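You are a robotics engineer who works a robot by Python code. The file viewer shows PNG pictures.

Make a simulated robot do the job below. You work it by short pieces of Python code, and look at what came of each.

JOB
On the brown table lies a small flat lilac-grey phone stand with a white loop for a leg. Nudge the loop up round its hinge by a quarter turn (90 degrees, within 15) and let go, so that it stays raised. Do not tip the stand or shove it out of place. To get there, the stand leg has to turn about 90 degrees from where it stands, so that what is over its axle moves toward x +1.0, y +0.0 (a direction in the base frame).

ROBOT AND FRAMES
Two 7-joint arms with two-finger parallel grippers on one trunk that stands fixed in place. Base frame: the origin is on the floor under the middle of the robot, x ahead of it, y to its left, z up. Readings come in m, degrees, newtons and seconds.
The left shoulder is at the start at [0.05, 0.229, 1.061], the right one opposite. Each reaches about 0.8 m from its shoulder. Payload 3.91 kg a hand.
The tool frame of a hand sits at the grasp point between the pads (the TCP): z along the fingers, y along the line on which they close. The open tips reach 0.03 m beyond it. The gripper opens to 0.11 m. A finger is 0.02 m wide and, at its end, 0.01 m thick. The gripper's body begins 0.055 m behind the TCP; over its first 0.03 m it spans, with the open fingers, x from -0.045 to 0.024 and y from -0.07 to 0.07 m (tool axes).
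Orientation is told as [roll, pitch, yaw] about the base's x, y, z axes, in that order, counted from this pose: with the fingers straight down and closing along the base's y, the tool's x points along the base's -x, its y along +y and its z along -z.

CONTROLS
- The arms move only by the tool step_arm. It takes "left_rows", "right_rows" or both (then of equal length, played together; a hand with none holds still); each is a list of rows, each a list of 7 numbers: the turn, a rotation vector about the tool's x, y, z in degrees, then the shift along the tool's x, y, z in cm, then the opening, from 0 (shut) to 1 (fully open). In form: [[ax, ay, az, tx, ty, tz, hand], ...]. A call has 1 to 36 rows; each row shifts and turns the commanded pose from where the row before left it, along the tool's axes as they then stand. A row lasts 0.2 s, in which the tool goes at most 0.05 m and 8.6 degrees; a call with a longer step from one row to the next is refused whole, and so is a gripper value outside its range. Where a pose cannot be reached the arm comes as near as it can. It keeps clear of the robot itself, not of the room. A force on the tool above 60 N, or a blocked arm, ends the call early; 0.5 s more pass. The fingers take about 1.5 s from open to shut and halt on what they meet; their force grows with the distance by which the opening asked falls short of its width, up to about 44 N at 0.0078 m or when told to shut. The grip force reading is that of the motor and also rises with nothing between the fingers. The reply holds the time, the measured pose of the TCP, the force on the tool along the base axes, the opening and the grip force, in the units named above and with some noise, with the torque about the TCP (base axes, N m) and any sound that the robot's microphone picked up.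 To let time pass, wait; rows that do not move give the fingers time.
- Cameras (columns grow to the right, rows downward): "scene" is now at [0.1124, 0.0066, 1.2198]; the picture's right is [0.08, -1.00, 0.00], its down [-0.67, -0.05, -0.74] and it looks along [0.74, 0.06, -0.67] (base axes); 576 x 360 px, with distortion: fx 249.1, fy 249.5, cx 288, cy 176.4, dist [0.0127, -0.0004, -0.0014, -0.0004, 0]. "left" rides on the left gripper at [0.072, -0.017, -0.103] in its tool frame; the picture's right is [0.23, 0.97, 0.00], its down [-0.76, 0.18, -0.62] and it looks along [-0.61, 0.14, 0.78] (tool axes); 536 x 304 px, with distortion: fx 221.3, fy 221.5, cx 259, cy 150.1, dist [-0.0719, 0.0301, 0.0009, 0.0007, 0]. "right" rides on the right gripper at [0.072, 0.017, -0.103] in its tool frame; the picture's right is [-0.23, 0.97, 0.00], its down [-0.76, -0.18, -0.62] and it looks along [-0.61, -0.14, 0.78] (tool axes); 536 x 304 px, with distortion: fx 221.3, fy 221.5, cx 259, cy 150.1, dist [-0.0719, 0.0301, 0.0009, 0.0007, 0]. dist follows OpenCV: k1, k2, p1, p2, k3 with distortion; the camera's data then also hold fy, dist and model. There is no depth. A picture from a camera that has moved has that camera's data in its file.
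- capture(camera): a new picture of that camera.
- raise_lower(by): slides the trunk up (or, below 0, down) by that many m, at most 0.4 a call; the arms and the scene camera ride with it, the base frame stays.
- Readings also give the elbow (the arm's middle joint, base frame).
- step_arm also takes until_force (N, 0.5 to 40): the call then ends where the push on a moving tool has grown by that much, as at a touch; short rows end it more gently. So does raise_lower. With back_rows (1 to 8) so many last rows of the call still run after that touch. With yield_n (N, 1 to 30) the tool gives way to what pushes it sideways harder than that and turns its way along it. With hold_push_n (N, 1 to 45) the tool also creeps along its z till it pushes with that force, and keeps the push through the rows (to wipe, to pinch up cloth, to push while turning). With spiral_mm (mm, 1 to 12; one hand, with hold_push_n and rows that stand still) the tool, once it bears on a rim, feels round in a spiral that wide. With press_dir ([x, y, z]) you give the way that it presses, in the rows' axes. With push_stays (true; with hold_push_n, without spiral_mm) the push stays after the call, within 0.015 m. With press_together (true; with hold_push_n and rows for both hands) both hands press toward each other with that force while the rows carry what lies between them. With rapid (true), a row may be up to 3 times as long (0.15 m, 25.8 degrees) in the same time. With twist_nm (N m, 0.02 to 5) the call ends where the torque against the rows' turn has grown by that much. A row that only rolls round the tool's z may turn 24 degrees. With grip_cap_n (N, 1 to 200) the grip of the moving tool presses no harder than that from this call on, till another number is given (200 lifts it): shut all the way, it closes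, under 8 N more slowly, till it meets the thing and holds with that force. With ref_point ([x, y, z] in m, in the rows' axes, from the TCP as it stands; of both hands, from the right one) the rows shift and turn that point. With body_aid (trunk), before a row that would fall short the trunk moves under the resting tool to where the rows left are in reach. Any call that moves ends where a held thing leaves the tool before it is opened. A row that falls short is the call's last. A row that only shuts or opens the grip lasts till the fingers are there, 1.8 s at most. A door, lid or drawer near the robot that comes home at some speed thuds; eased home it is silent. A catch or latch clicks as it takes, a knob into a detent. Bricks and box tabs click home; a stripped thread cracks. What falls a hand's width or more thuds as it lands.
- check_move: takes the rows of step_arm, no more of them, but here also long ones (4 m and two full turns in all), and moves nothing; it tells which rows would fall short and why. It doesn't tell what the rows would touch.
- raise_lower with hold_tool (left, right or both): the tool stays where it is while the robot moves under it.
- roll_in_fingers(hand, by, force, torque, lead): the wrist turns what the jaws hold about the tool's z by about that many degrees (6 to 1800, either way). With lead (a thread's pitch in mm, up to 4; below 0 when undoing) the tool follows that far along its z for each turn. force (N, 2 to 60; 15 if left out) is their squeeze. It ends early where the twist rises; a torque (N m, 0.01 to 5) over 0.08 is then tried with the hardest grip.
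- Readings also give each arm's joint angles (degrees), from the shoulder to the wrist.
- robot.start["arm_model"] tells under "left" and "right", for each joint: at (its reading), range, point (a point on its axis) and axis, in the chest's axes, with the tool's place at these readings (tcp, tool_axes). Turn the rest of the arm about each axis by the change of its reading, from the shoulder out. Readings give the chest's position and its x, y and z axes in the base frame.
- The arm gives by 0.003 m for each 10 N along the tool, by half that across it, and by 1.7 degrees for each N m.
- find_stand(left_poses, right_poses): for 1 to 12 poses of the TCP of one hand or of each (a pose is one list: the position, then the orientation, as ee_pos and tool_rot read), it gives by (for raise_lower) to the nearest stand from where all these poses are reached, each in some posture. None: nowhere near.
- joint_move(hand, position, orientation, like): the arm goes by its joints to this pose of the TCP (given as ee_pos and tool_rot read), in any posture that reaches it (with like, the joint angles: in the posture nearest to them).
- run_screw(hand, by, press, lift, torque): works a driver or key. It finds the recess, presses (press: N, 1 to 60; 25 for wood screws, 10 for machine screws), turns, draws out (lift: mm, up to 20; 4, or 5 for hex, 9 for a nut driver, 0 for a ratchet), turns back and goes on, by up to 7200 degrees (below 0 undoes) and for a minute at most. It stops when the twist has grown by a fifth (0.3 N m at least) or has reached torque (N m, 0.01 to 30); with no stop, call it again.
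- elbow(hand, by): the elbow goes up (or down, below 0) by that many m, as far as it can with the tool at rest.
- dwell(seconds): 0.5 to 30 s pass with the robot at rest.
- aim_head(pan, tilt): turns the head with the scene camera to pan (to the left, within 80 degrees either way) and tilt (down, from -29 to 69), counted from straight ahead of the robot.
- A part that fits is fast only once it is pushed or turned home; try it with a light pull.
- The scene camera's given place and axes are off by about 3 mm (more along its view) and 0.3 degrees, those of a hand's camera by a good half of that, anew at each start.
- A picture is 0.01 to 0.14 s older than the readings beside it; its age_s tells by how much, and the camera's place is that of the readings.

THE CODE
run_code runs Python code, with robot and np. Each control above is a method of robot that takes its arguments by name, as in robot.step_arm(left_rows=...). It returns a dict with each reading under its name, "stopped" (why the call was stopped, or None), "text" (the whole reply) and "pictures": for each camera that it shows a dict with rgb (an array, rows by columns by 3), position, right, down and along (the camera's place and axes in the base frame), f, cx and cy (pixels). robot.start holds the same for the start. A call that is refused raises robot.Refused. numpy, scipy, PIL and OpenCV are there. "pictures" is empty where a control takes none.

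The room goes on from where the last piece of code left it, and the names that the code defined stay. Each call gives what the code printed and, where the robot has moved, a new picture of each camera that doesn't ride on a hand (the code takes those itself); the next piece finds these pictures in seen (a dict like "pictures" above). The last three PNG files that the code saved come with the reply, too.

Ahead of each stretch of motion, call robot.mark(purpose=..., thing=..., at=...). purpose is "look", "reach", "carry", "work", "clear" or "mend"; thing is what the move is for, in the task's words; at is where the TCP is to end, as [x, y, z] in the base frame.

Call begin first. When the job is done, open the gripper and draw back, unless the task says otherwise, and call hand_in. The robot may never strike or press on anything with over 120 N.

Request:
begin()

```text
The code runs in /workdir/runs/start0.
time: 0.0
left_ee_pos: [0.5682, 0.1559, 0.9394]
left_tool_rot: [0.1, 0.1, 0.0]
left_wrist_force: [0.7, -1.1, -0.8]
left_ft_torque: [0.01, 0.01, -0.02]
left_finger_gap: 0.1099
left_gripper_force: 0.1
left_joint angles: [77.8, 19.3, -52.6, 68.2, 64.9, -115.2, 39.4]
left_elbow: [0.3447, 0.3152, 1.0095]
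right_ee_pos: [0.493, -0.2979, 0.9916]
right_tool_rot: [0.0, 0.0, 0.0]
right_wrist_force: [-1.0, -0.6, -0.6]
right_ft_torque: [-0.01, -0.01, 0.01]
right_finger_gap: 0.1098
right_gripper_force: 0.0
right_joint angles: [86.2, 48.9, -61.8, 88.5, -93.5, 115.2, -141.8]
right_elbow: [0.2648, -0.4501, 1.0571]
trunk travel left (down, up): [-0.281, 0.222]
chest position: [0.0002, 0.0003, 1.0622]
chest axes: [[1.0, -0.0002, 0.0], [0.0002, 1.0, 0.0], [0.0, 0.0, 1.0]]
head pan, tilt: [4.5, 42.3]
at 0 s; pictures: scene
```

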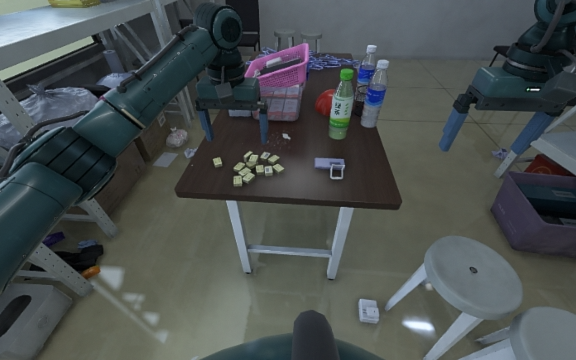

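```python
from PIL import Image
import cv2
print(robot.start.keys())
p=robot.start['pictures']['scene']
print({k:v for k,v in p.items() if k!='rgb'})
def crop(p,box,name,s=8):
    im=Image.fromarray(p['rgb']).crop(box); im=im.resize((im.width*s,im.height*s),Image.BICUBIC); im.save(name)
crop(p,(295,140,375,195),'a.png',12)
l=robot.capture(camera='left'); r=robot.capture(camera='right')
L0=l['pictures']['left'];R0=r['pictures']['right']
Image.fromarray(L0['rgb']).resize((1072,608),Image.BICUBIC).save('l.png')
Image.fromarray(R0['rgb']).resize((1072,608),Image.BICUBIC).save('r.png')
print({k:v for k,v in L0.items() if k!='rgb'});print({k:v for k,v in R0.items() if k!='rgb'})
print(robot.start['arm_model'])
```

```text
dict_keys(['stopped', 'text', 'time', 'left_ee_pos', 'left_tool_rot', 'left_wrist_force', 'left_ft_torque', 'left_finger_gap', 'left_gripper_force', 'left_joint angles', 'left_elbow', 'right_ee_pos', 'right_tool_rot', 'right_wrist_force', 'right_ft_torque', 'right_finger_gap', 'right_gripper_force', 'right_joint angles', 'right_elbow', 'trunk travel left (down, up)', 'chest position', 'chest axes', 'head pan, tilt', 'pictures', 'arm_model'])
{'position': array([0.1124, 0.0066, 1.2198]), 'right': array([ 0.0791, -0.9969,  0.    ]), 'down': array([-0.6712, -0.0532, -0.7394]), 'along': array([ 0.7371,  0.0585, -0.6733]), 'f': 249.1, 'cx': 288.0, 'cy': 176.4, 'fy': 249.5, 'dist': array([ 0.0127, -0.0004, -0.0014, -0.0004,  0.    ]), 'model': 'radial', 'age_s': 0.133}
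{'position': array([0.4961, 0.1399, 1.0425]), 'right': array([-0.2271,  0.9739, -0.0019]), 'down': array([0.7603, 0.1784, 0.6246]), 'along': array([ 0.6086,  0.1405, -0.781 ]), 'f': 221.3, 'cx': 259.0, 'cy': 150.1, 'fy': 221.5, 'dist': array([-0.0719,  0.0301,  0.0009,  0.0007,  0.    ]), 'model': 'radial', 'age_s': 0.101}
{'position': array([ 0.4213, -0.2818,  1.0941]), 'right': array([ 2.268e-01,  9.739e-01, -6.000e-04]), 'down': array([ 0.7613, -0.1768,  0.6238]), 'along': array([ 0.6074, -0.142 , -0.7816]), 'f': 221.3, 'cx': 259.0, 'cy': 150.1, 'fy': 221.5, 'dist': array([-0.0719,  0.0301,  0.0009,  0.0007,  0.    ]), 'model': 'radial', 'age_s': 0.118}
{'left': {'at': [77.8, 19.31, -52.65, 68.23, 64.86, -115.17, 39.36], 'range': [[-66.0, 170.0], [-23.0, 147.0], [-147.0, 147.0], [2.0, 144.0], [-164.0, 164.0], [-115.0, 115.0], [-172.0, 172.0]], 'point': [[0.05, 0.1646, 0.0], [0.05, 0.229, 0.0], [0.1358, 0.2597, -0.0185], [0.3437, 0.3165, -0.0511], [0.4251, 0.2731, -0.0179], [0.5679, 0.156, 0.0688], [0.5679, 0.156, 0.0138]], 'axis': [[0.0, -1.0, 0.0], [0.2113, 0.0, 0.9774], [-0.9225, -0.3306, 0.1994], [0.0281, -0.5726, -0.8193], [-0.6998, 0.574, -0.4252], [-0.6342, -0.7732, 0.0], [0.0, 0.0, 1.0]], 'slides': [False, False, False, False, False, False, False], 'tcp': [0.5679, 0.156, -0.1212], 'tool_axes': [[-1.0, 0.0001, 0.0], [0.0001, 1.0, 0.0], [0.0, 0.0, -1.0]]}, 'right': {'at': [86.17, 48.87, -61.84, 88.47, -93.5, 115.16, -141.79], 'range': [[-66.0, 170.0], [-23.0, 147.0], [-147.0, 147.0], [2.0, 144.0], [-164.0, 164.0], [-115.0, 115.0], [-172.0, 172.0]], 'point': [[0.05, -0.1646, 0.0], [0.05, -0.229, 0.0], [0.111, -0.2991, -0.0041], [0.2673, -0.4509, -0.0051], [0.3484, -0.4126, 0.0346], [0.4935, -0.2984, 0.1214], [0.4935, -0.2984, 0.0664]], 'axis': [[0.0, -1.0, 0.0], [-0.0668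, 0.0, -0.9978], [0.6563, -0.7532, -0.044], [-0.2958, -0.3105, 0.9034], [0.7114, 0.5595, 0.4252], [-0.6182, 0.786, 0.0], [0.0, 0.0001, -1.0]], 'slides': [False, False, False, False, False, False, False], 'tcp': [0.4935, -0.2984, -0.0686], 'tool_axes': [[-1.0, 0.0004, 0.0], [0.0004, 1.0, 0.0001], [0.0, 0.0001, -1.0]]}}
at 0 s; pictures: a.png, l.png, r.png
```

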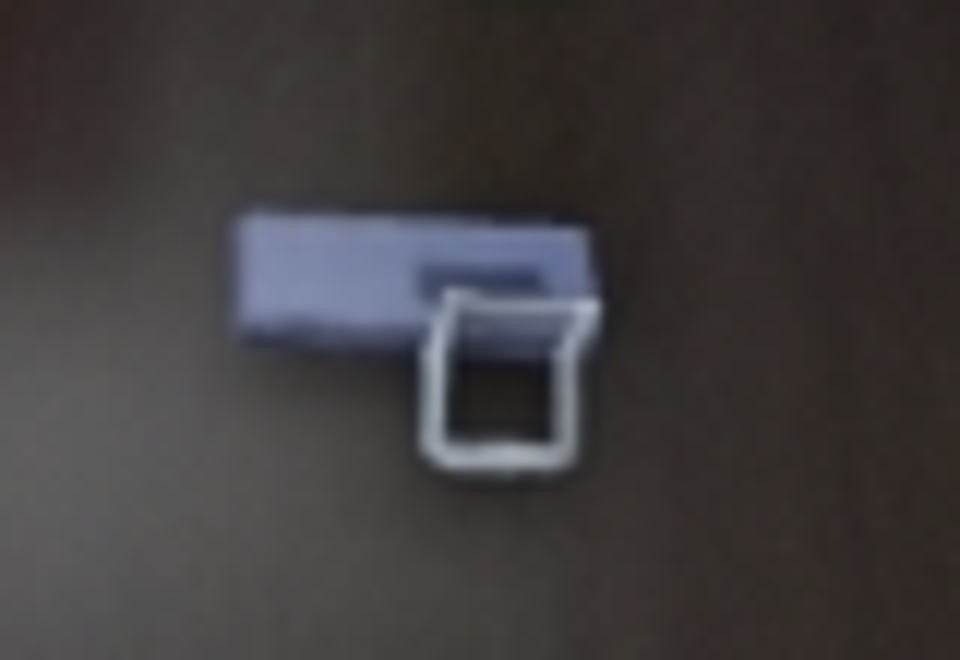

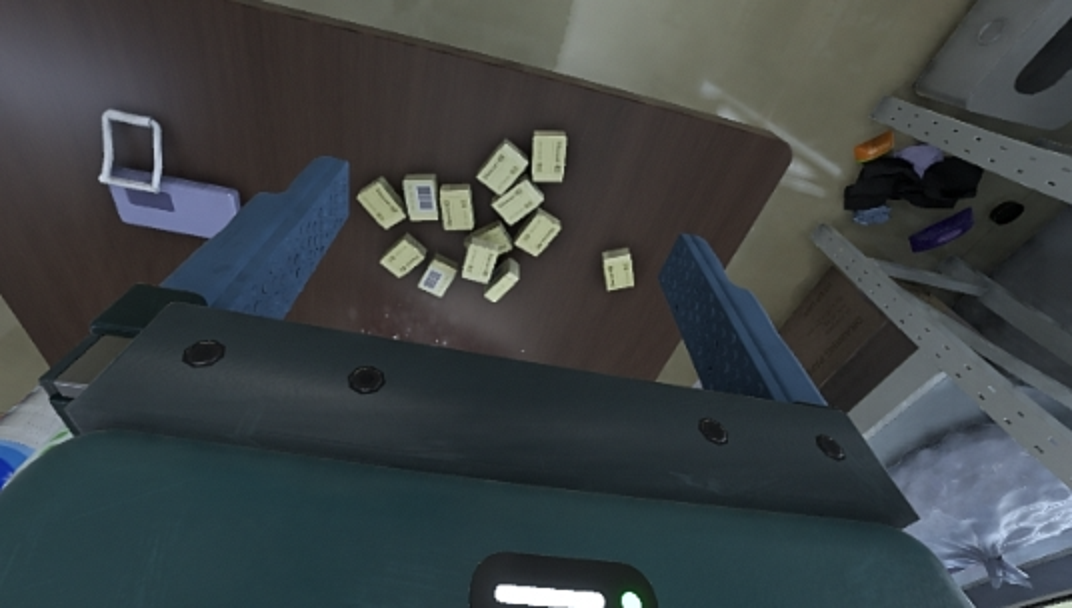

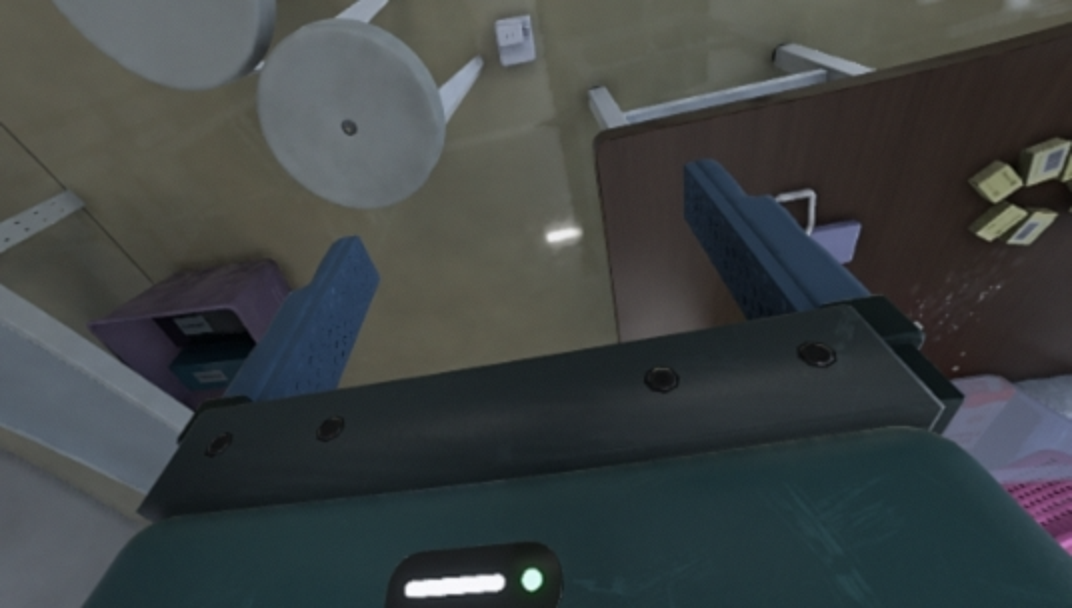

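```python
def avg(cam,n=8):
    ps=[robot.capture(camera=cam)['pictures'][cam] for _ in range(n)]
    p=dict(ps[-1]); p['rgb']=np.clip(np.mean([q['rgb'].astype(float) for q in ps],0),0,255).astype(np.uint8)
    for k in ('position','right','down','along'): p[k]=np.mean([q[k] for q in ps],0)
    return p
S0=avg('scene');L0=avg('left');R0=avg('right')
def crop(p,box,name,s=8,gain=1.0):
    a=np.clip(p['rgb'].astype(float)*gain,0,255).astype(np.uint8)
    im=Image.fromarray(a).crop(box); im=im.resize((im.width*s,im.height*s),Image.LANCZOS); im.save(name)
crop(S0,(305,145,365,190),'a.png',16,1.3)
crop(L0,(40,45,130,125),'l.png',11,1.2)
crop(R0,(370,80,450,140),'r.png',12,1.3)
```

```text
at 0 s; pictures: a.png, l.png, r.png
```

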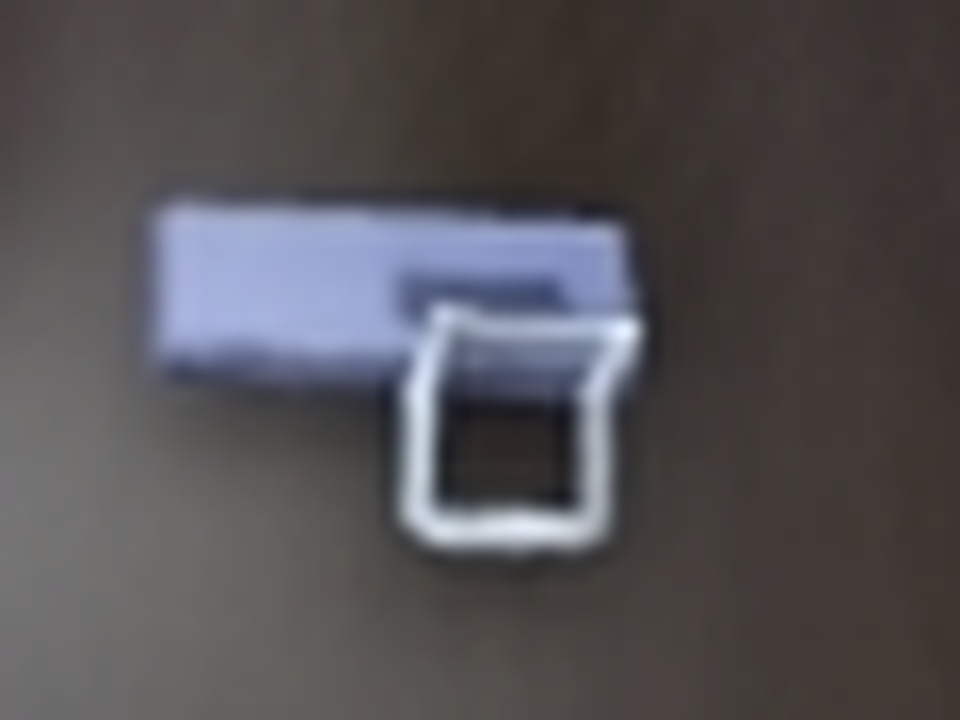

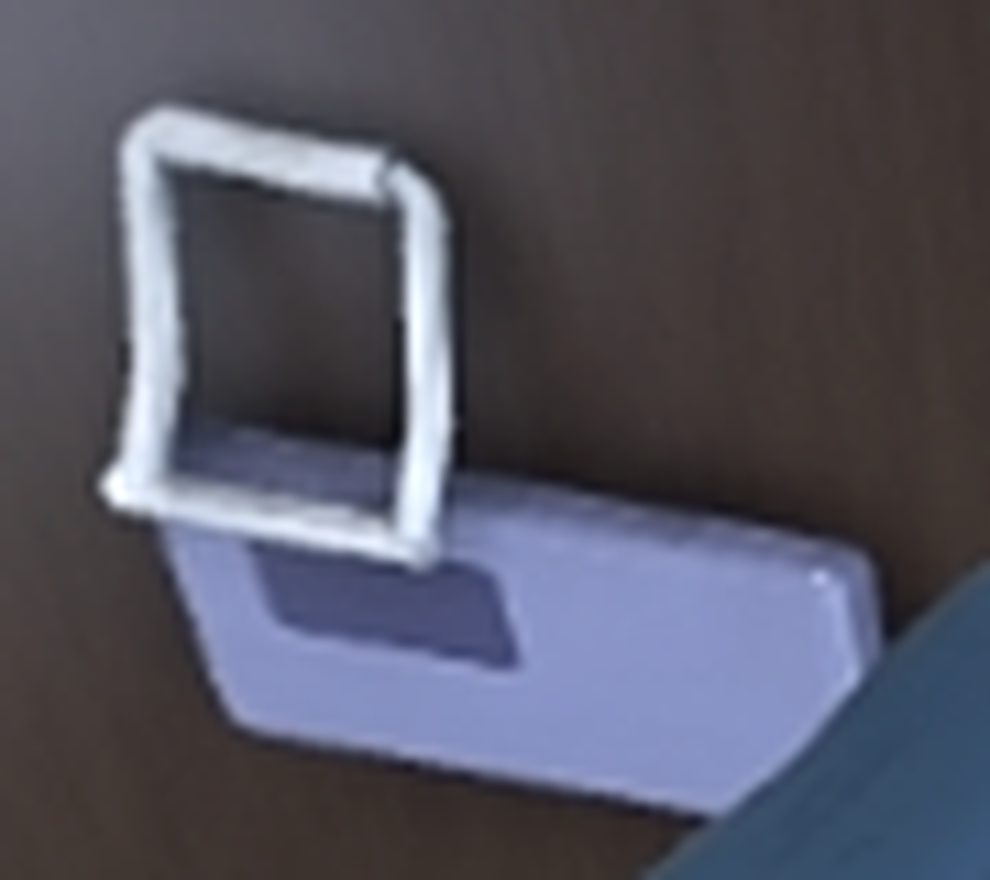

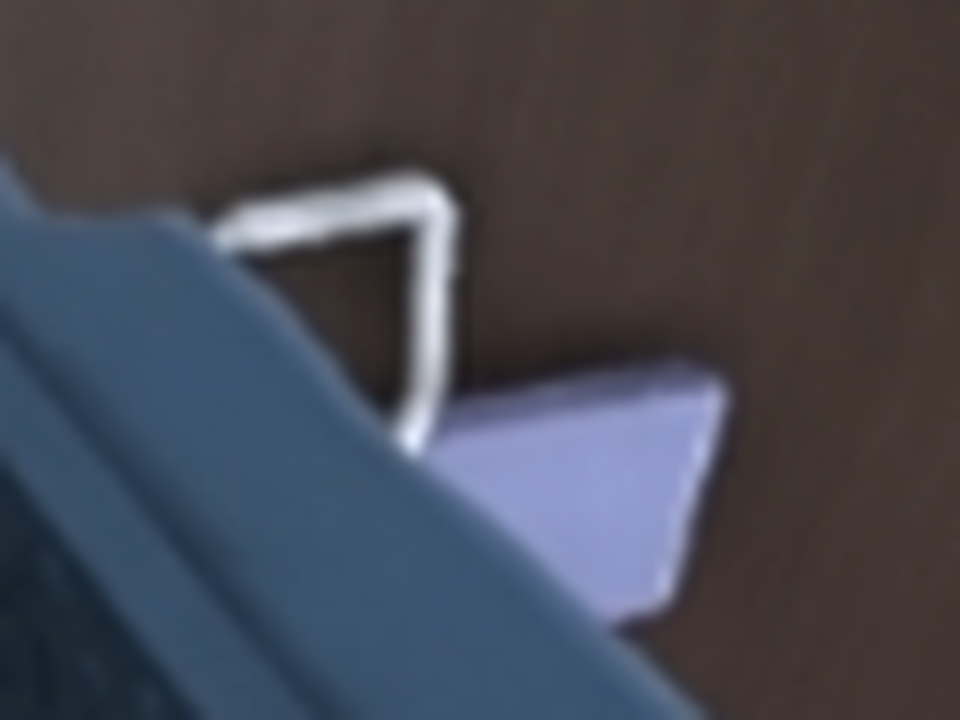

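```python
def ray(p,u,v):
    K=np.array([[p['f'],0,p['cx']],[0,p['fy'],p['cy']],[0,0,1]])
    x,y=cv2.undistortPoints(np.array([[[u,v]]],float),K,np.array(p['dist']))[0,0]
    d=p['right']*x+p['down']*y+p['along']; return np.array(p['position']),d/np.linalg.norm(d)
def proj(p,X):
    X=np.atleast_2d(X)-p['position']; c=np.stack([X@p['right'],X@p['down'],X@p['along']],1)
    K=np.array([[p['f'],0,p['cx']],[0,p['fy'],p['cy']],[0,0,1]])
    return cv2.projectPoints(c,np.zeros(3),np.zeros(3),K,np.array(p['dist']))[0][:,0]
def tri(rs):
    A=sum(np.eye(3)-np.outer(d,d) for o,d in rs); b=sum((np.eye(3)-np.outer(d,d))@o for o,d in rs)
    X=np.linalg.solve(A,b); return X,[round(1000*np.linalg.norm(np.cross(X-o,d)),1) for o,d in rs]
def cr(p,b,s): return lambda X,Y: ray(p,b[0]+X/s-.5,b[1]+Y/s-.5)
s=cr(S0,(305,145),16);l=cr(L0,(40,45),11);r=cr(R0,(370,80),12)
np.set_printoptions(precision=4,suppress=True)
for n,rs in dict(A=[s(625,330),l(125,490)],B=[s(448,320),l(420,548)],C=[s(595,530),l(145,130)],D=[s(422,525),l(425,195),r(435,195)],
 E=[s(622,228),l(235,722)],F=[s(160,345),l(830,580),r(722,385)],G=[s(160,205),r(668,603)],kneeL=[s(420,390),l(432,420),r(430,390)],kneeR=[s(597,395),l(160,360)],lab=[s(398,272),l(520,668)],lab2=[s(558,278),l(280,628)],Fb=[s(165,378),l(865,550),r(680,360)]).items(): print(n,*tri(rs))
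s1=cr(S0,(0,0),1);l1=cr(L0,(0,0),2);r1=cr(R0,(0,0),2)
print('table corner R',tri([s1(401,205),r1(597,139)]))
print('table corner L',tri([s1(176,192),l1(790,143)]))
```

```text
A [ 0.6707 -0.1087  0.7664] [np.float64(1.5), np.float64(1.5)]
B [ 0.6735 -0.0775  0.7635] [np.float64(0.8), np.float64(0.8)]
C [ 0.6295 -0.1016  0.7546] [np.float64(0.9), np.float64(0.9)]
D [ 0.6312 -0.0733  0.7509] [np.float64(1.4), np.float64(1.8), np.float64(1.8)]
E [ 0.708  -0.112   0.7599] [np.float64(1.2), np.float64(1.2)]
F [ 0.6693 -0.0283  0.7568] [np.float64(2.3), np.float64(2.5), np.float64(2.4)]
G [ 0.7096 -0.0266  0.7553] [np.float64(1.9), np.float64(1.9)]
kneeL [ 0.6574 -0.0737  0.7593] [np.float64(1.8), np.float64(1.4), np.float64(1.3)]
kneeR [ 0.6545 -0.1024  0.7634] [np.float64(0.5), np.float64(0.5)]
lab [ 0.6895 -0.0698  0.7618] [np.float64(1.3), np.float64(1.3)]
lab2 [ 0.6893 -0.0987  0.7627] [np.float64(1.6), np.float64(1.6)]
Fb [ 0.6699 -0.0292  0.7478] [np.float64(1.8), np.float64(1.7), np.float64(2.3)]
table corner R (array([ 0.5512, -0.2461,  0.7406]), [np.float64(2.8), np.float64(2.8)])
table corner L (array([0.5506, 0.3418, 0.7441]), [np.float64(1.0), np.float64(1.0)])
at 0 s; pictures: none, as the robot has not moved
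```

```python
from scipy.spatial.transform import Rotation as Rot
R0m=np.diag([-1.,1,-1])
def Rof(rpy): return Rot.from_euler('xyz',rpy,degrees=True).as_matrix()@R0m
def onz(o,d,z): return o+d*(z-o[2])/d[2]
print('green bottle',onz(*s1(338,134),0.748),'blue',onz(*s1(369,124),0.748))
crop(R0,(320,65,440,165),'r.png',9,1.8)
crop(R0,(110,105,210,205),'r2.png',9,1.8)
crop(S0,(425,10,576,165),'a.png',6,1.8)
def rows_to(p0,Ra,p1,Rb,g):
    return [list(Rot.from_matrix(Ra.T@Rb).as_rotvec(degrees=True))+list(100*Ra.T@(np.array(p1)-p0))+[g]]
pr=np.array(robot.start['right_ee_pos']);Rr=Rof(robot.start['right_tool_rot'])
for tip,al in (((0.64,-0.088,0.757),(30,45,60,75,85)),((0.662,-0.088,0.80),(20,15,10,5,0,-5))):
  for a in al:
    Rb=Rof([0,-a,0]); tcp=np.array(tip)-0.03*Rb[:,2]
    o=robot.find_stand(right_poses=[list(tcp)+[0,-a,0]])
    print(a,Rb[:,2],o['text'] if isinstance(o,dict) else o)
```

```text
green bottle [ 0.8619 -0.1059  0.748 ] blue [ 0.9377 -0.2231  0.748 ]
30 [ 0.5    0.    -0.866] by: -0.1
45 [ 0.7071  0.     -0.7071] by: 0.0
60 [ 0.866  0.    -0.5  ] by: 0.0
75 [ 0.9659  0.     -0.2588] by: 0.0
85 [ 0.9962  0.     -0.0872] by: 0.0
20 [ 0.342   0.     -0.9397] by: 0.0
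15 [ 0.2588  0.     -0.9659] by: 0.0
10 [ 0.1736  0.     -0.9848] by: None
5 [ 0.0872  0.     -0.9962] by: None
0 [ 0.  0. -1.] by: None
-5 [-0.0872  0.     -0.9962] by: None
at 0 s; pictures: scene, r.png, r2.png, a.png
```

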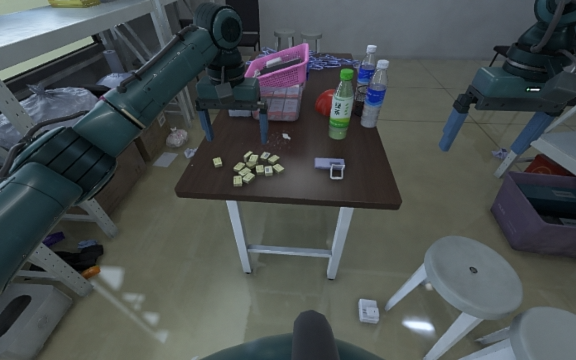

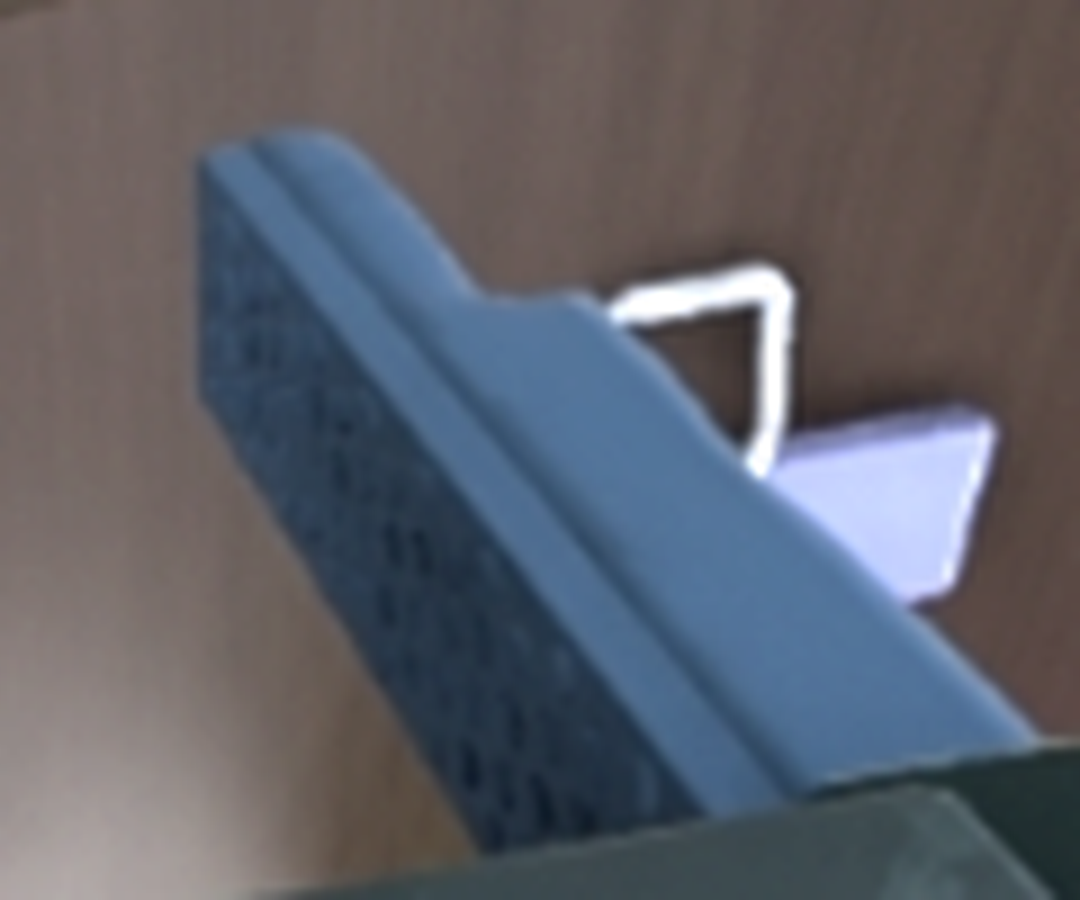

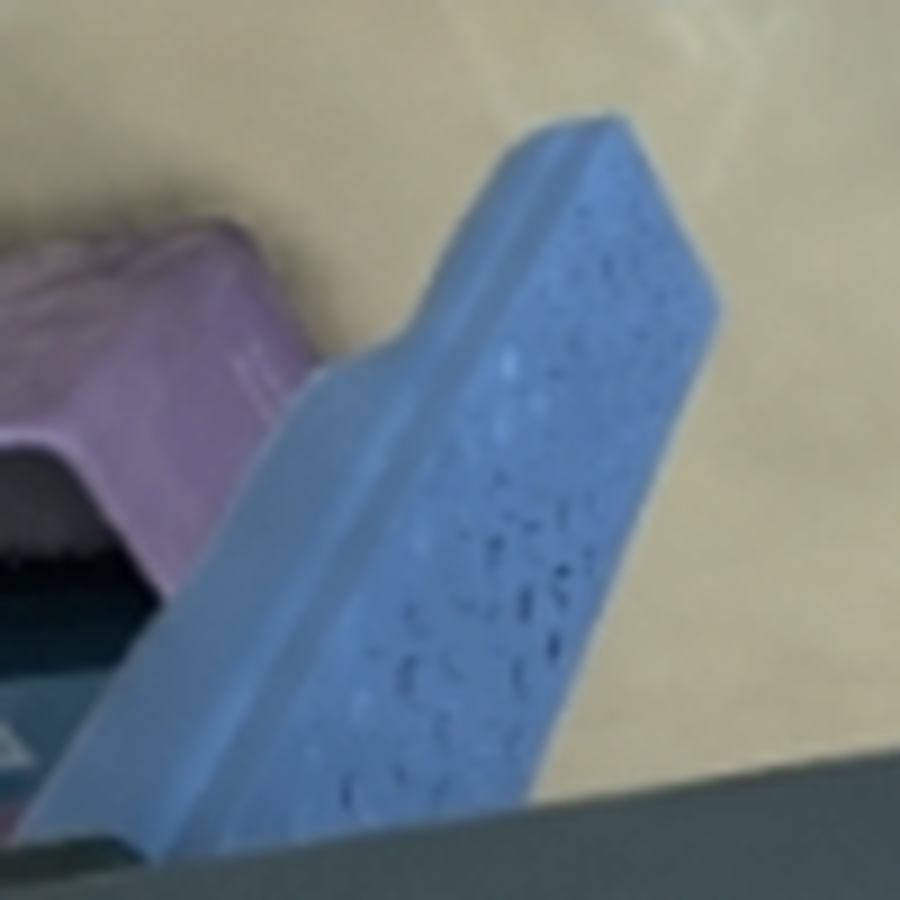

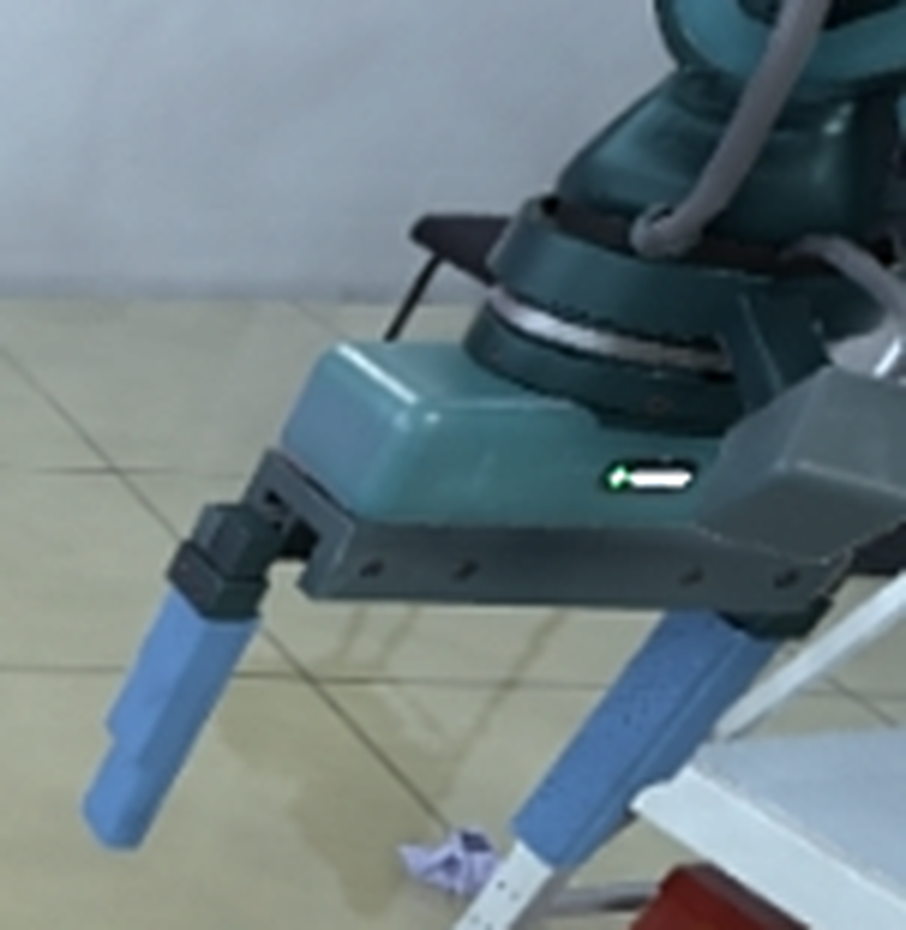

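```python
ra=cr(R0,(320,65),9); rb=cr(R0,(110,105),9)
camT=np.array([0.072,0.017,-0.103])
for (o,d),y in ((ra(200,157),.055),(ra(200,398),.055),(rb(620,112),-.055),(rb(724,305),-.055)):
    ot=Rr.T@(o-pr); dt=Rr.T@d; print(ot+dt*(y-ot[1])/dt[1])
def ortho(p,z,x0,x1,y0,y1,res=0.0005):
    xs=np.arange(x1,x0,-res); ys=np.arange(y1,y0,-res)
    Y,X=np.meshgrid(ys,xs); P=np.stack([X.ravel(),Y.ravel(),np.full(X.size,z)],1)
    uv=proj(p,P).astype(np.float32).reshape(X.shape+(2,))
    return cv2.remap(p['rgb'],uv[...,0],uv[...,1],cv2.INTER_CUBIC)
def hp(a):
    g=a.astype(np.float32).mean(2); return cv2.GaussianBlur(g,(0,0),2)-cv2.GaussianBlur(g,(0,0),10)
for z in np.arange(0.738,0.756,0.002):
    a=hp(ortho(L0,z,0.76,0.81,0.06,0.13)); b=hp(ortho(R0,z,0.75,0.82,0.05,0.14))
    m=cv2.matchTemplate(b,a,cv2.TM_CCOEFF_NORMED); i=np.unravel_index(m.argmax(),m.shape); print(round(z,3),m.max(),(np.array(i)-20)*.5)
Image.fromarray(np.vstack([np.clip(ortho(p,0.747,0.52,0.85,-0.28,0.36,0.0008)*1.6,0,255).astype(np.uint8) for p in (S0,L0,R0)])).save('a.png')
```

```text
[0.0091 0.055  0.0318]
[-0.0106  0.055   0.0323]
[ 0.0105 -0.055   0.0288]
[-0.0086 -0.055   0.0295]
0.738 0.4925079 [ 8. -9.]
0.74 0.44328147 [ 7.5 -6.5]
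0.742 0.4291066 [ 7.5 -4. ]
0.744 0.42378256 [ 7.5 -1.5]
0.746 0.41837162 [7.5 1. ]
0.748 0.4101958 [8. 3.]
0.75 0.4012905 [8.  5.5]
0.752 0.38652122 [8. 8.]
0.754 0.37342864 [ 8.  10.5]
0.756 0.12096967 [-7.5 -9. ]
at 0 s; pictures: a.png
```

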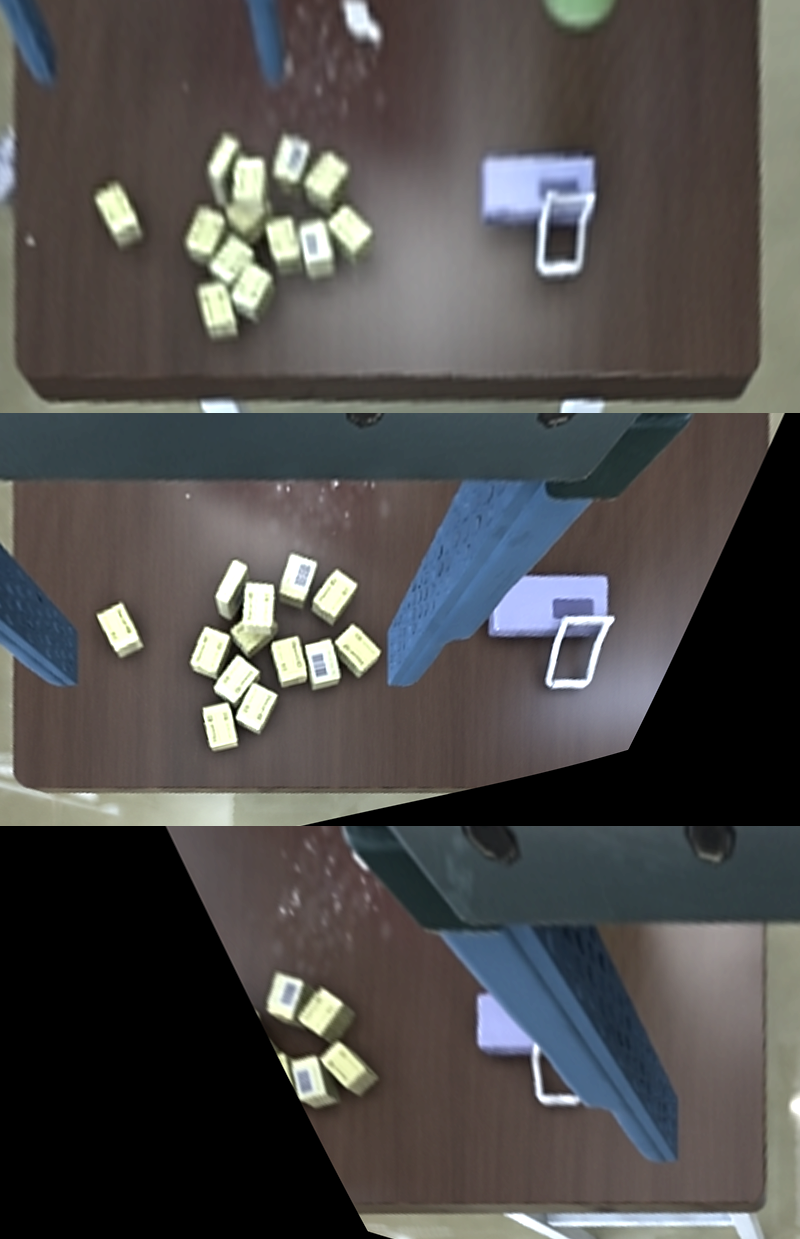

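```python
pl=np.array(robot.start['left_ee_pos']);Rl=Rof(robot.start['left_tool_rot'])
def rpy(R): return list(Rot.from_matrix(R@R0m.T).as_euler('xyz',degrees=True))
def chain(p,R,poses):
    out=[]
    for q,Q,g in poses:
        out+=rows_to(p,R,q,Q,g); p,R=np.array(q),Q
    return out
def tp(tip,R,g): return (np.array(tip)-0.03*R[:,2],R,g)
rp=[tp((0.60,-0.088,0.80),Rof([0,-60,0]),.45),tp((0.645,-0.088,0.757),Rof([0,-60,0]),.3),tp((0.648,-0.088,0.78),Rof([0,-40,0]),.3),tp((0.665,-0.088,0.792),Rof([0,-18,0]),.3)]
print(robot.check_move(right_rows=chain(pr,Rr,rp))['text'])
for tilt,az,roll in ((45,-45,0),(50,-60,0),(55,-60,0),(60,-60,0),(60,-70,0),(50,-60,30),(50,-60,-30),(50,-60,-60),(50,-60,60)):
    Q=Rof([0,-tilt,az])@Rot.from_euler('z',roll,degrees=True).as_matrix()
    lp=[tp((0.69,-0.04,0.80),Q,0)]+[tp((0.69,-0.04,0.767),Q,0)]*3
    print(tilt,az,roll,Q[:,0],Q[:,1],robot.check_move(left_rows=chain(pl,Rl,lp),right_rows=chain(pr,Rr,rp))['text'])
```

```text
every row is in reach
45 -45 0 [-0.5     0.5    -0.7071] [0.7071 0.7071 0.    ] every row is in reach
50 -60 0 [-0.3214  0.5567 -0.766 ] [0.866 0.5   0.   ] every row is in reach
55 -60 0 [-0.2868  0.4967 -0.8192] [0.866 0.5   0.   ] every row is in reach
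60 -60 0 [-0.25   0.433 -0.866] [0.866 0.5   0.   ] every row is in reach
60 -70 0 [-0.171   0.4698 -0.866 ] [0.9397 0.342  0.    ] every row is in reach
50 -60 30 [ 0.1547  0.7321 -0.6634] [0.9107 0.1547 0.383 ] every row is in reach
50 -60 -30 [-0.7113  0.2321 -0.6634] [ 0.5893  0.7113 -0.383 ] every row is in reach
50 -60 -60 [-0.9107 -0.1547 -0.383 ] [ 0.1547  0.7321 -0.6634] every row is in reach
50 -60 60 [ 0.5893  0.7113 -0.383 ] [ 0.7113 -0.2321  0.6634] every row is in reach
at 0 s; pictures: scene
```

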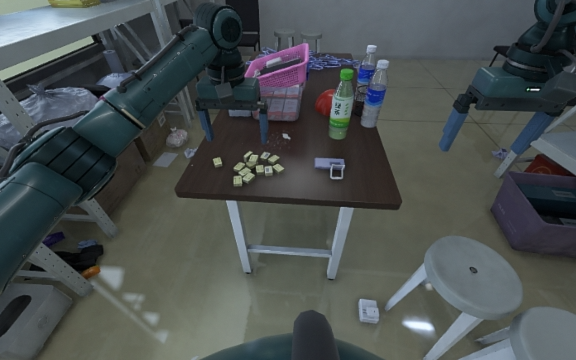

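```python
from scipy.spatial import cKDTree
def boxpts(lo,hi,st=0.006):
    g=[np.linspace(a,b,max(2,int((b-a)/st)+1)) for a,b in zip(lo,hi)]
    P=np.stack(np.meshgrid(*g),-1).reshape(-1,3)
    return P[(np.isclose(P,lo)|np.isclose(P,hi)).any(1)]
def hand(gap,side):
    h=gap/2
    f=[boxpts([-.01,h,0.005],[.01,h+.01,.03],.003),boxpts([-.01,-h-.01,0.005],[.01,-h,.03],.003),boxpts([-.01,h,-.055],[.01,h+.015,.005],.004),boxpts([-.01,-h-.015,-.055],[.01,-h,.005],.004)]
    b=[boxpts([-.045,-.07,-.11],[.024,.07,-.055]),boxpts([-.04,-.04,-.22],[.04,.04,-.11])]
    al=np.array([-.61,-.14*side,.78]);ri=np.array([-.23*side,.97,0]);dn=np.cross(al,ri)
    c=boxpts([-.022,-.022,-.03],[.022,.022,0.002])@np.array([ri,dn,al])+[.072,.017*side,-.103]
    return np.vstack(f),np.vstack(b+[c])
fr,br=hand(0.045,1);fl,bl=hand(0,-1)
H=np.array([0.674,-0.088,0.763])
def Ry(d): return Rot.from_euler('y',d,degrees=True).as_matrix()
for aend in (20,35,50):
  sw=[]
  for t in np.linspace(0,1,7):
    g=H+Ry(90*t)@np.array([-0.037,0,-0.009]); Q=Rof([0,-(60+(aend-60)*t),0]); tcp=g-Q@np.array([0.003,0,0.024])
    sw.append(np.vstack([fr,br])@Q.T+tcp)
  T=cKDTree(np.vstack(sw)); res=[]
  for tilt in (40,45,50,55,60,65):
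   for az in (-50,-60,-70,-80):
    for roll in list(range(-30,61,15))+list(range(150,241,15)):
        Q=Rof([0,-tilt,az])@Rot.from_euler('z',roll,degrees=True).as_matrix()
        F=fl@Q.T; low=F[F[:,2]<F[:,2].min()+.0005].mean(0); tcp=np.array([0.69,-0.04,0.758])-low
        w=tcp-0.19*Q[:,2]; reach=np.linalg.norm(w-[0.05,.229,1.061])
        if reach>0.60: continue
        B=bl@Q.T+tcp
        d=T.query(np.vstack([F+tcp,B]))[0]
        over=(B[:,0]>.57)&(B[:,0]<.745)&(B[:,1]>.05)
        zc=(B[:,2]-np.where(over,0.772,0.747)).min()
        res.append((round(min(d[len(F):].min(),zc),4),tilt,az,roll,round(d[:len(F)].min(),4),round(d[len(F):].min(),4),round(zc,4),round(reach,3)))
  print(aend)
  for x in sorted(res)[::-1][:6]: print([float(v) for v in x])
  for x in [x for x in sorted(res)[::-1] if x[3]<100][:4]: print('  ',[float(v) for v in x])
```

```text
20
[0.0036, 50.0, -60.0, 45.0, 0.0179, 0.0036, 0.0051, 0.595]
[0.0035, 60.0, -60.0, 195.0, 0.0233, 0.0132, 0.0035, 0.593]
[0.0031, 55.0, -60.0, 195.0, 0.0217, 0.0031, 0.0124, 0.595]
[0.0027, 60.0, -50.0, 195.0, 0.0214, 0.0027, 0.0062, 0.571]
[0.0014, 50.0, -50.0, 195.0, 0.0178, 0.0014, 0.0222, 0.581]
[0.0012, 50.0, -60.0, 195.0, 0.0197, 0.0012, 0.0209, 0.599]
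   [0.0036, 50.0, -60.0, 45.0, 0.0179, 0.0036, 0.0051, 0.595]
   [0.0012, 50.0, -60.0, 60.0, 0.0134, 0.0012, 0.0073, 0.592]
   [0.0011, 50.0, -60.0, 30.0, 0.0196, 0.0011, 0.0014, 0.597]
   [0.0011, 45.0, -60.0, 0.0, 0.0131, 0.0011, 0.0109, 0.6]
35
[0.0077, 55.0, -60.0, 195.0, 0.0222, 0.0077, 0.0124, 0.595]
[0.0071, 50.0, -60.0, 195.0, 0.0204, 0.0071, 0.0209, 0.599]
[0.0036, 50.0, -60.0, 45.0, 0.0199, 0.0036, 0.0051, 0.595]
[0.0035, 60.0, -60.0, 195.0, 0.0242, 0.0132, 0.0035, 0.593]
[0.003, 55.0, -60.0, 180.0, 0.0175, 0.003, 0.0061, 0.59]
[0.003, 50.0, -60.0, 60.0, 0.0147, 0.003, 0.0073, 0.592]
   [0.0036, 50.0, -60.0, 45.0, 0.0199, 0.0036, 0.0051, 0.595]
   [0.003, 50.0, -60.0, 60.0, 0.0147, 0.003, 0.0073, 0.592]
   [0.0014, 50.0, -60.0, 30.0, 0.0197, 0.0014, 0.0014, 0.597]
   [0.0014, 50.0, -60.0, 15.0, 0.0204, 0.0014, 0.0018, 0.599]
50
[0.0095, 55.0, -60.0, 195.0, 0.0222, 0.0095, 0.0124, 0.595]
[0.0091, 50.0, -60.0, 210.0, 0.0191, 0.0091, 0.0141, 0.597]
[0.0073, 50.0, -60.0, 60.0, 0.0167, 0.0116, 0.0073, 0.592]
[0.0066, 45.0, -60.0, 60.0, 0.0154, 0.0066, 0.0174, 0.598]
[0.0051, 50.0, -60.0, 195.0, 0.0205, 0.0051, 0.0209, 0.599]
[0.0036, 50.0, -60.0, 45.0, 0.0192, 0.0036, 0.0051, 0.595]
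   [0.0073, 50.0, -60.0, 60.0, 0.0167, 0.0116, 0.0073, 0.592]
   [0.0066, 45.0, -60.0, 60.0, 0.0154, 0.0066, 0.0174, 0.598]
   [0.0036, 50.0, -60.0, 45.0, 0.0192, 0.0036, 0.0051, 0.595]
   [0.0014, 50.0, -60.0, 30.0, 0.0191, 0.0017, 0.0014, 0.597]
at 0 s; pictures: none, as the robot has not moved
```

```python
cur=dict(p=pr.copy(),R=Rr.copy(),g=1.0)
def ease(n):
    t=np.arange(1,n+1)/n; return 0.5-0.5*np.cos(np.pi*t)
def line(p1,R1,g1,n,p0=None,Ra=None,g0=None):
    p0=cur['p'] if p0 is None else p0; Ra=cur['R'] if Ra is None else Ra; g0=cur['g'] if g0 is None else g0
    rv=Rot.from_matrix(Ra.T@R1).as_rotvec()
    return [(p0+(np.array(p1)-p0)*t,Ra@Rot.from_rotvec(rv*t).as_matrix(),g0+(g1-g0)*t) for t in ease(n)]
def play(poses,**kw):
    rows=[[float(v) for v in r_] for r_ in chain(cur['p'],cur['R'],poses)]
    o=robot.step_arm(right_rows=rows,**kw)
    cur.update(p=np.array(poses[-1][0]),R=poses[-1][1],g=poses[-1][2])
    print('aim',cur['p'],np.round(rpy(cur['R']),1)); print('\n'.join(x for x in o['text'].split('\n') if not x.startswith('left')))
    return o
ps=line(*tp((0.605,-0.088,0.785),Rof([0,-60,0]),0.42),14)
c=robot.check_move(right_rows=chain(cur['p'],cur['R'],ps))['text'];print(c)
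if 'every row' in c:
    robot.mark(purpose='reach',thing='white loop leg of the phone stand',at=[float(v) for v in ps[-1][0]])
    o=play(ps)
    S1=avg('scene');L1=avg('left');R1=avg('right')
    crop(R1,(0,0,536,304),'r.png',2,1.2);crop(L1,(0,0,268,152),'l.png',4,1.2)
```

```text
every row is in reach
aim [ 0.579 -0.088  0.8  ] [  0. -60.   0.]
time: 3.3
right_ee_pos: [0.5803, -0.0881, 0.801]
right_tool_rot: [-0.3, -60.1, 0.3]
right_wrist_force: [0.5, -0.5, 0.0]
right_ft_torque: [0.01, 0.01, -0.01]
right_finger_gap: 0.0467
right_gripper_force: 0.0
right_joint angles: [90.0, 23.2, -121.3, 99.5, -164.2, 65.6, -67.3]
right_elbow: [0.3428, -0.3349, 1.051]
right joints allow a turn about the tool's z of: [240.0, -130.0]
trunk travel left (down, up): [-0.281, 0.222]
chest position: [-0.0006, 0.0006, 1.0618]
chest axes: [[1.0, 0.0, 0.0001], [0.0, 1.0, 0.0001], [-0.0001, -0.0001, 1.0]]
head pan, tilt: [4.5, 42.3]
at 3 s; pictures: scene, r.png, l.png
```

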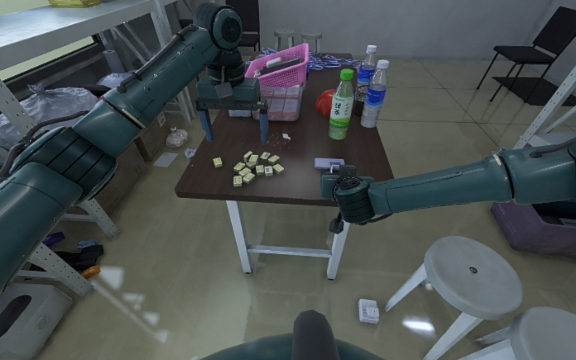

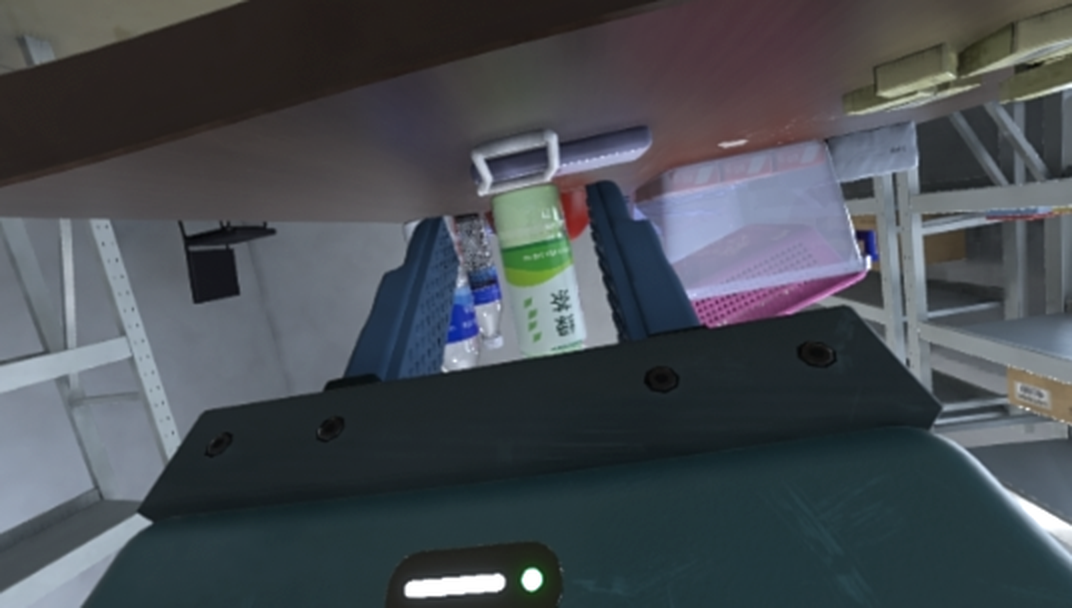

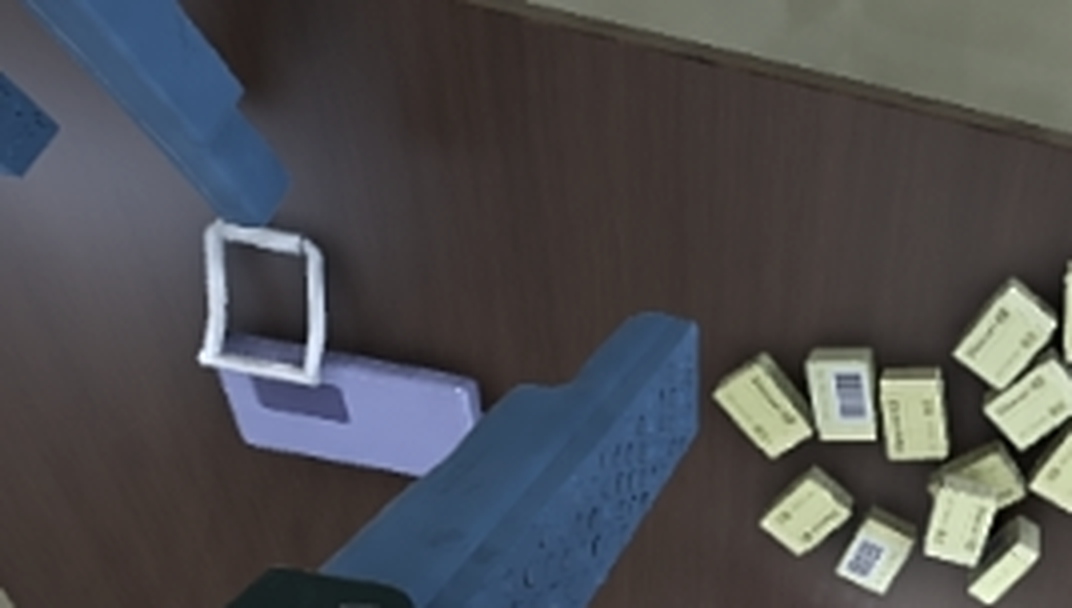

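```python
crop(R1,(205,50,335,125),'r.png',10,1.5)
# upright virtual view along +x from the right camera
def virt(p,target,half=0.06,N=1100,M=600,gain=1.5,up=(0,0,1)):
    o=p['position'];a=np.array(target)-o;D=np.linalg.norm(a);a/=D
    ri=np.cross(a,up);ri/=np.linalg.norm(ri);dn=np.cross(a,ri);k=2*half/N
    U,V=np.meshgrid((np.arange(N)-N/2)*k,(np.arange(M)-M/2)*k)
    P=np.array(target)+U.reshape(-1,1)*ri+V.reshape(-1,1)*dn
    uv=proj(p,P).astype(np.float32).reshape(M,N,2)
    im=np.clip(cv2.remap(p['rgb'],uv[...,0],uv[...,1],cv2.INTER_LANCZOS4)*gain,0,255).astype(np.uint8)
    return im,uv
im,uv1=virt(R1,(0.66,-0.075,0.765));Image.fromarray(im).save('v.png')
crop(L1,(0,10,90,100),'l.png',11,1.3)
print(R1['position'])
```

```text
[ 0.4535 -0.0709  0.7878]
at 3 s; pictures: r.png, v.png, l.png
```

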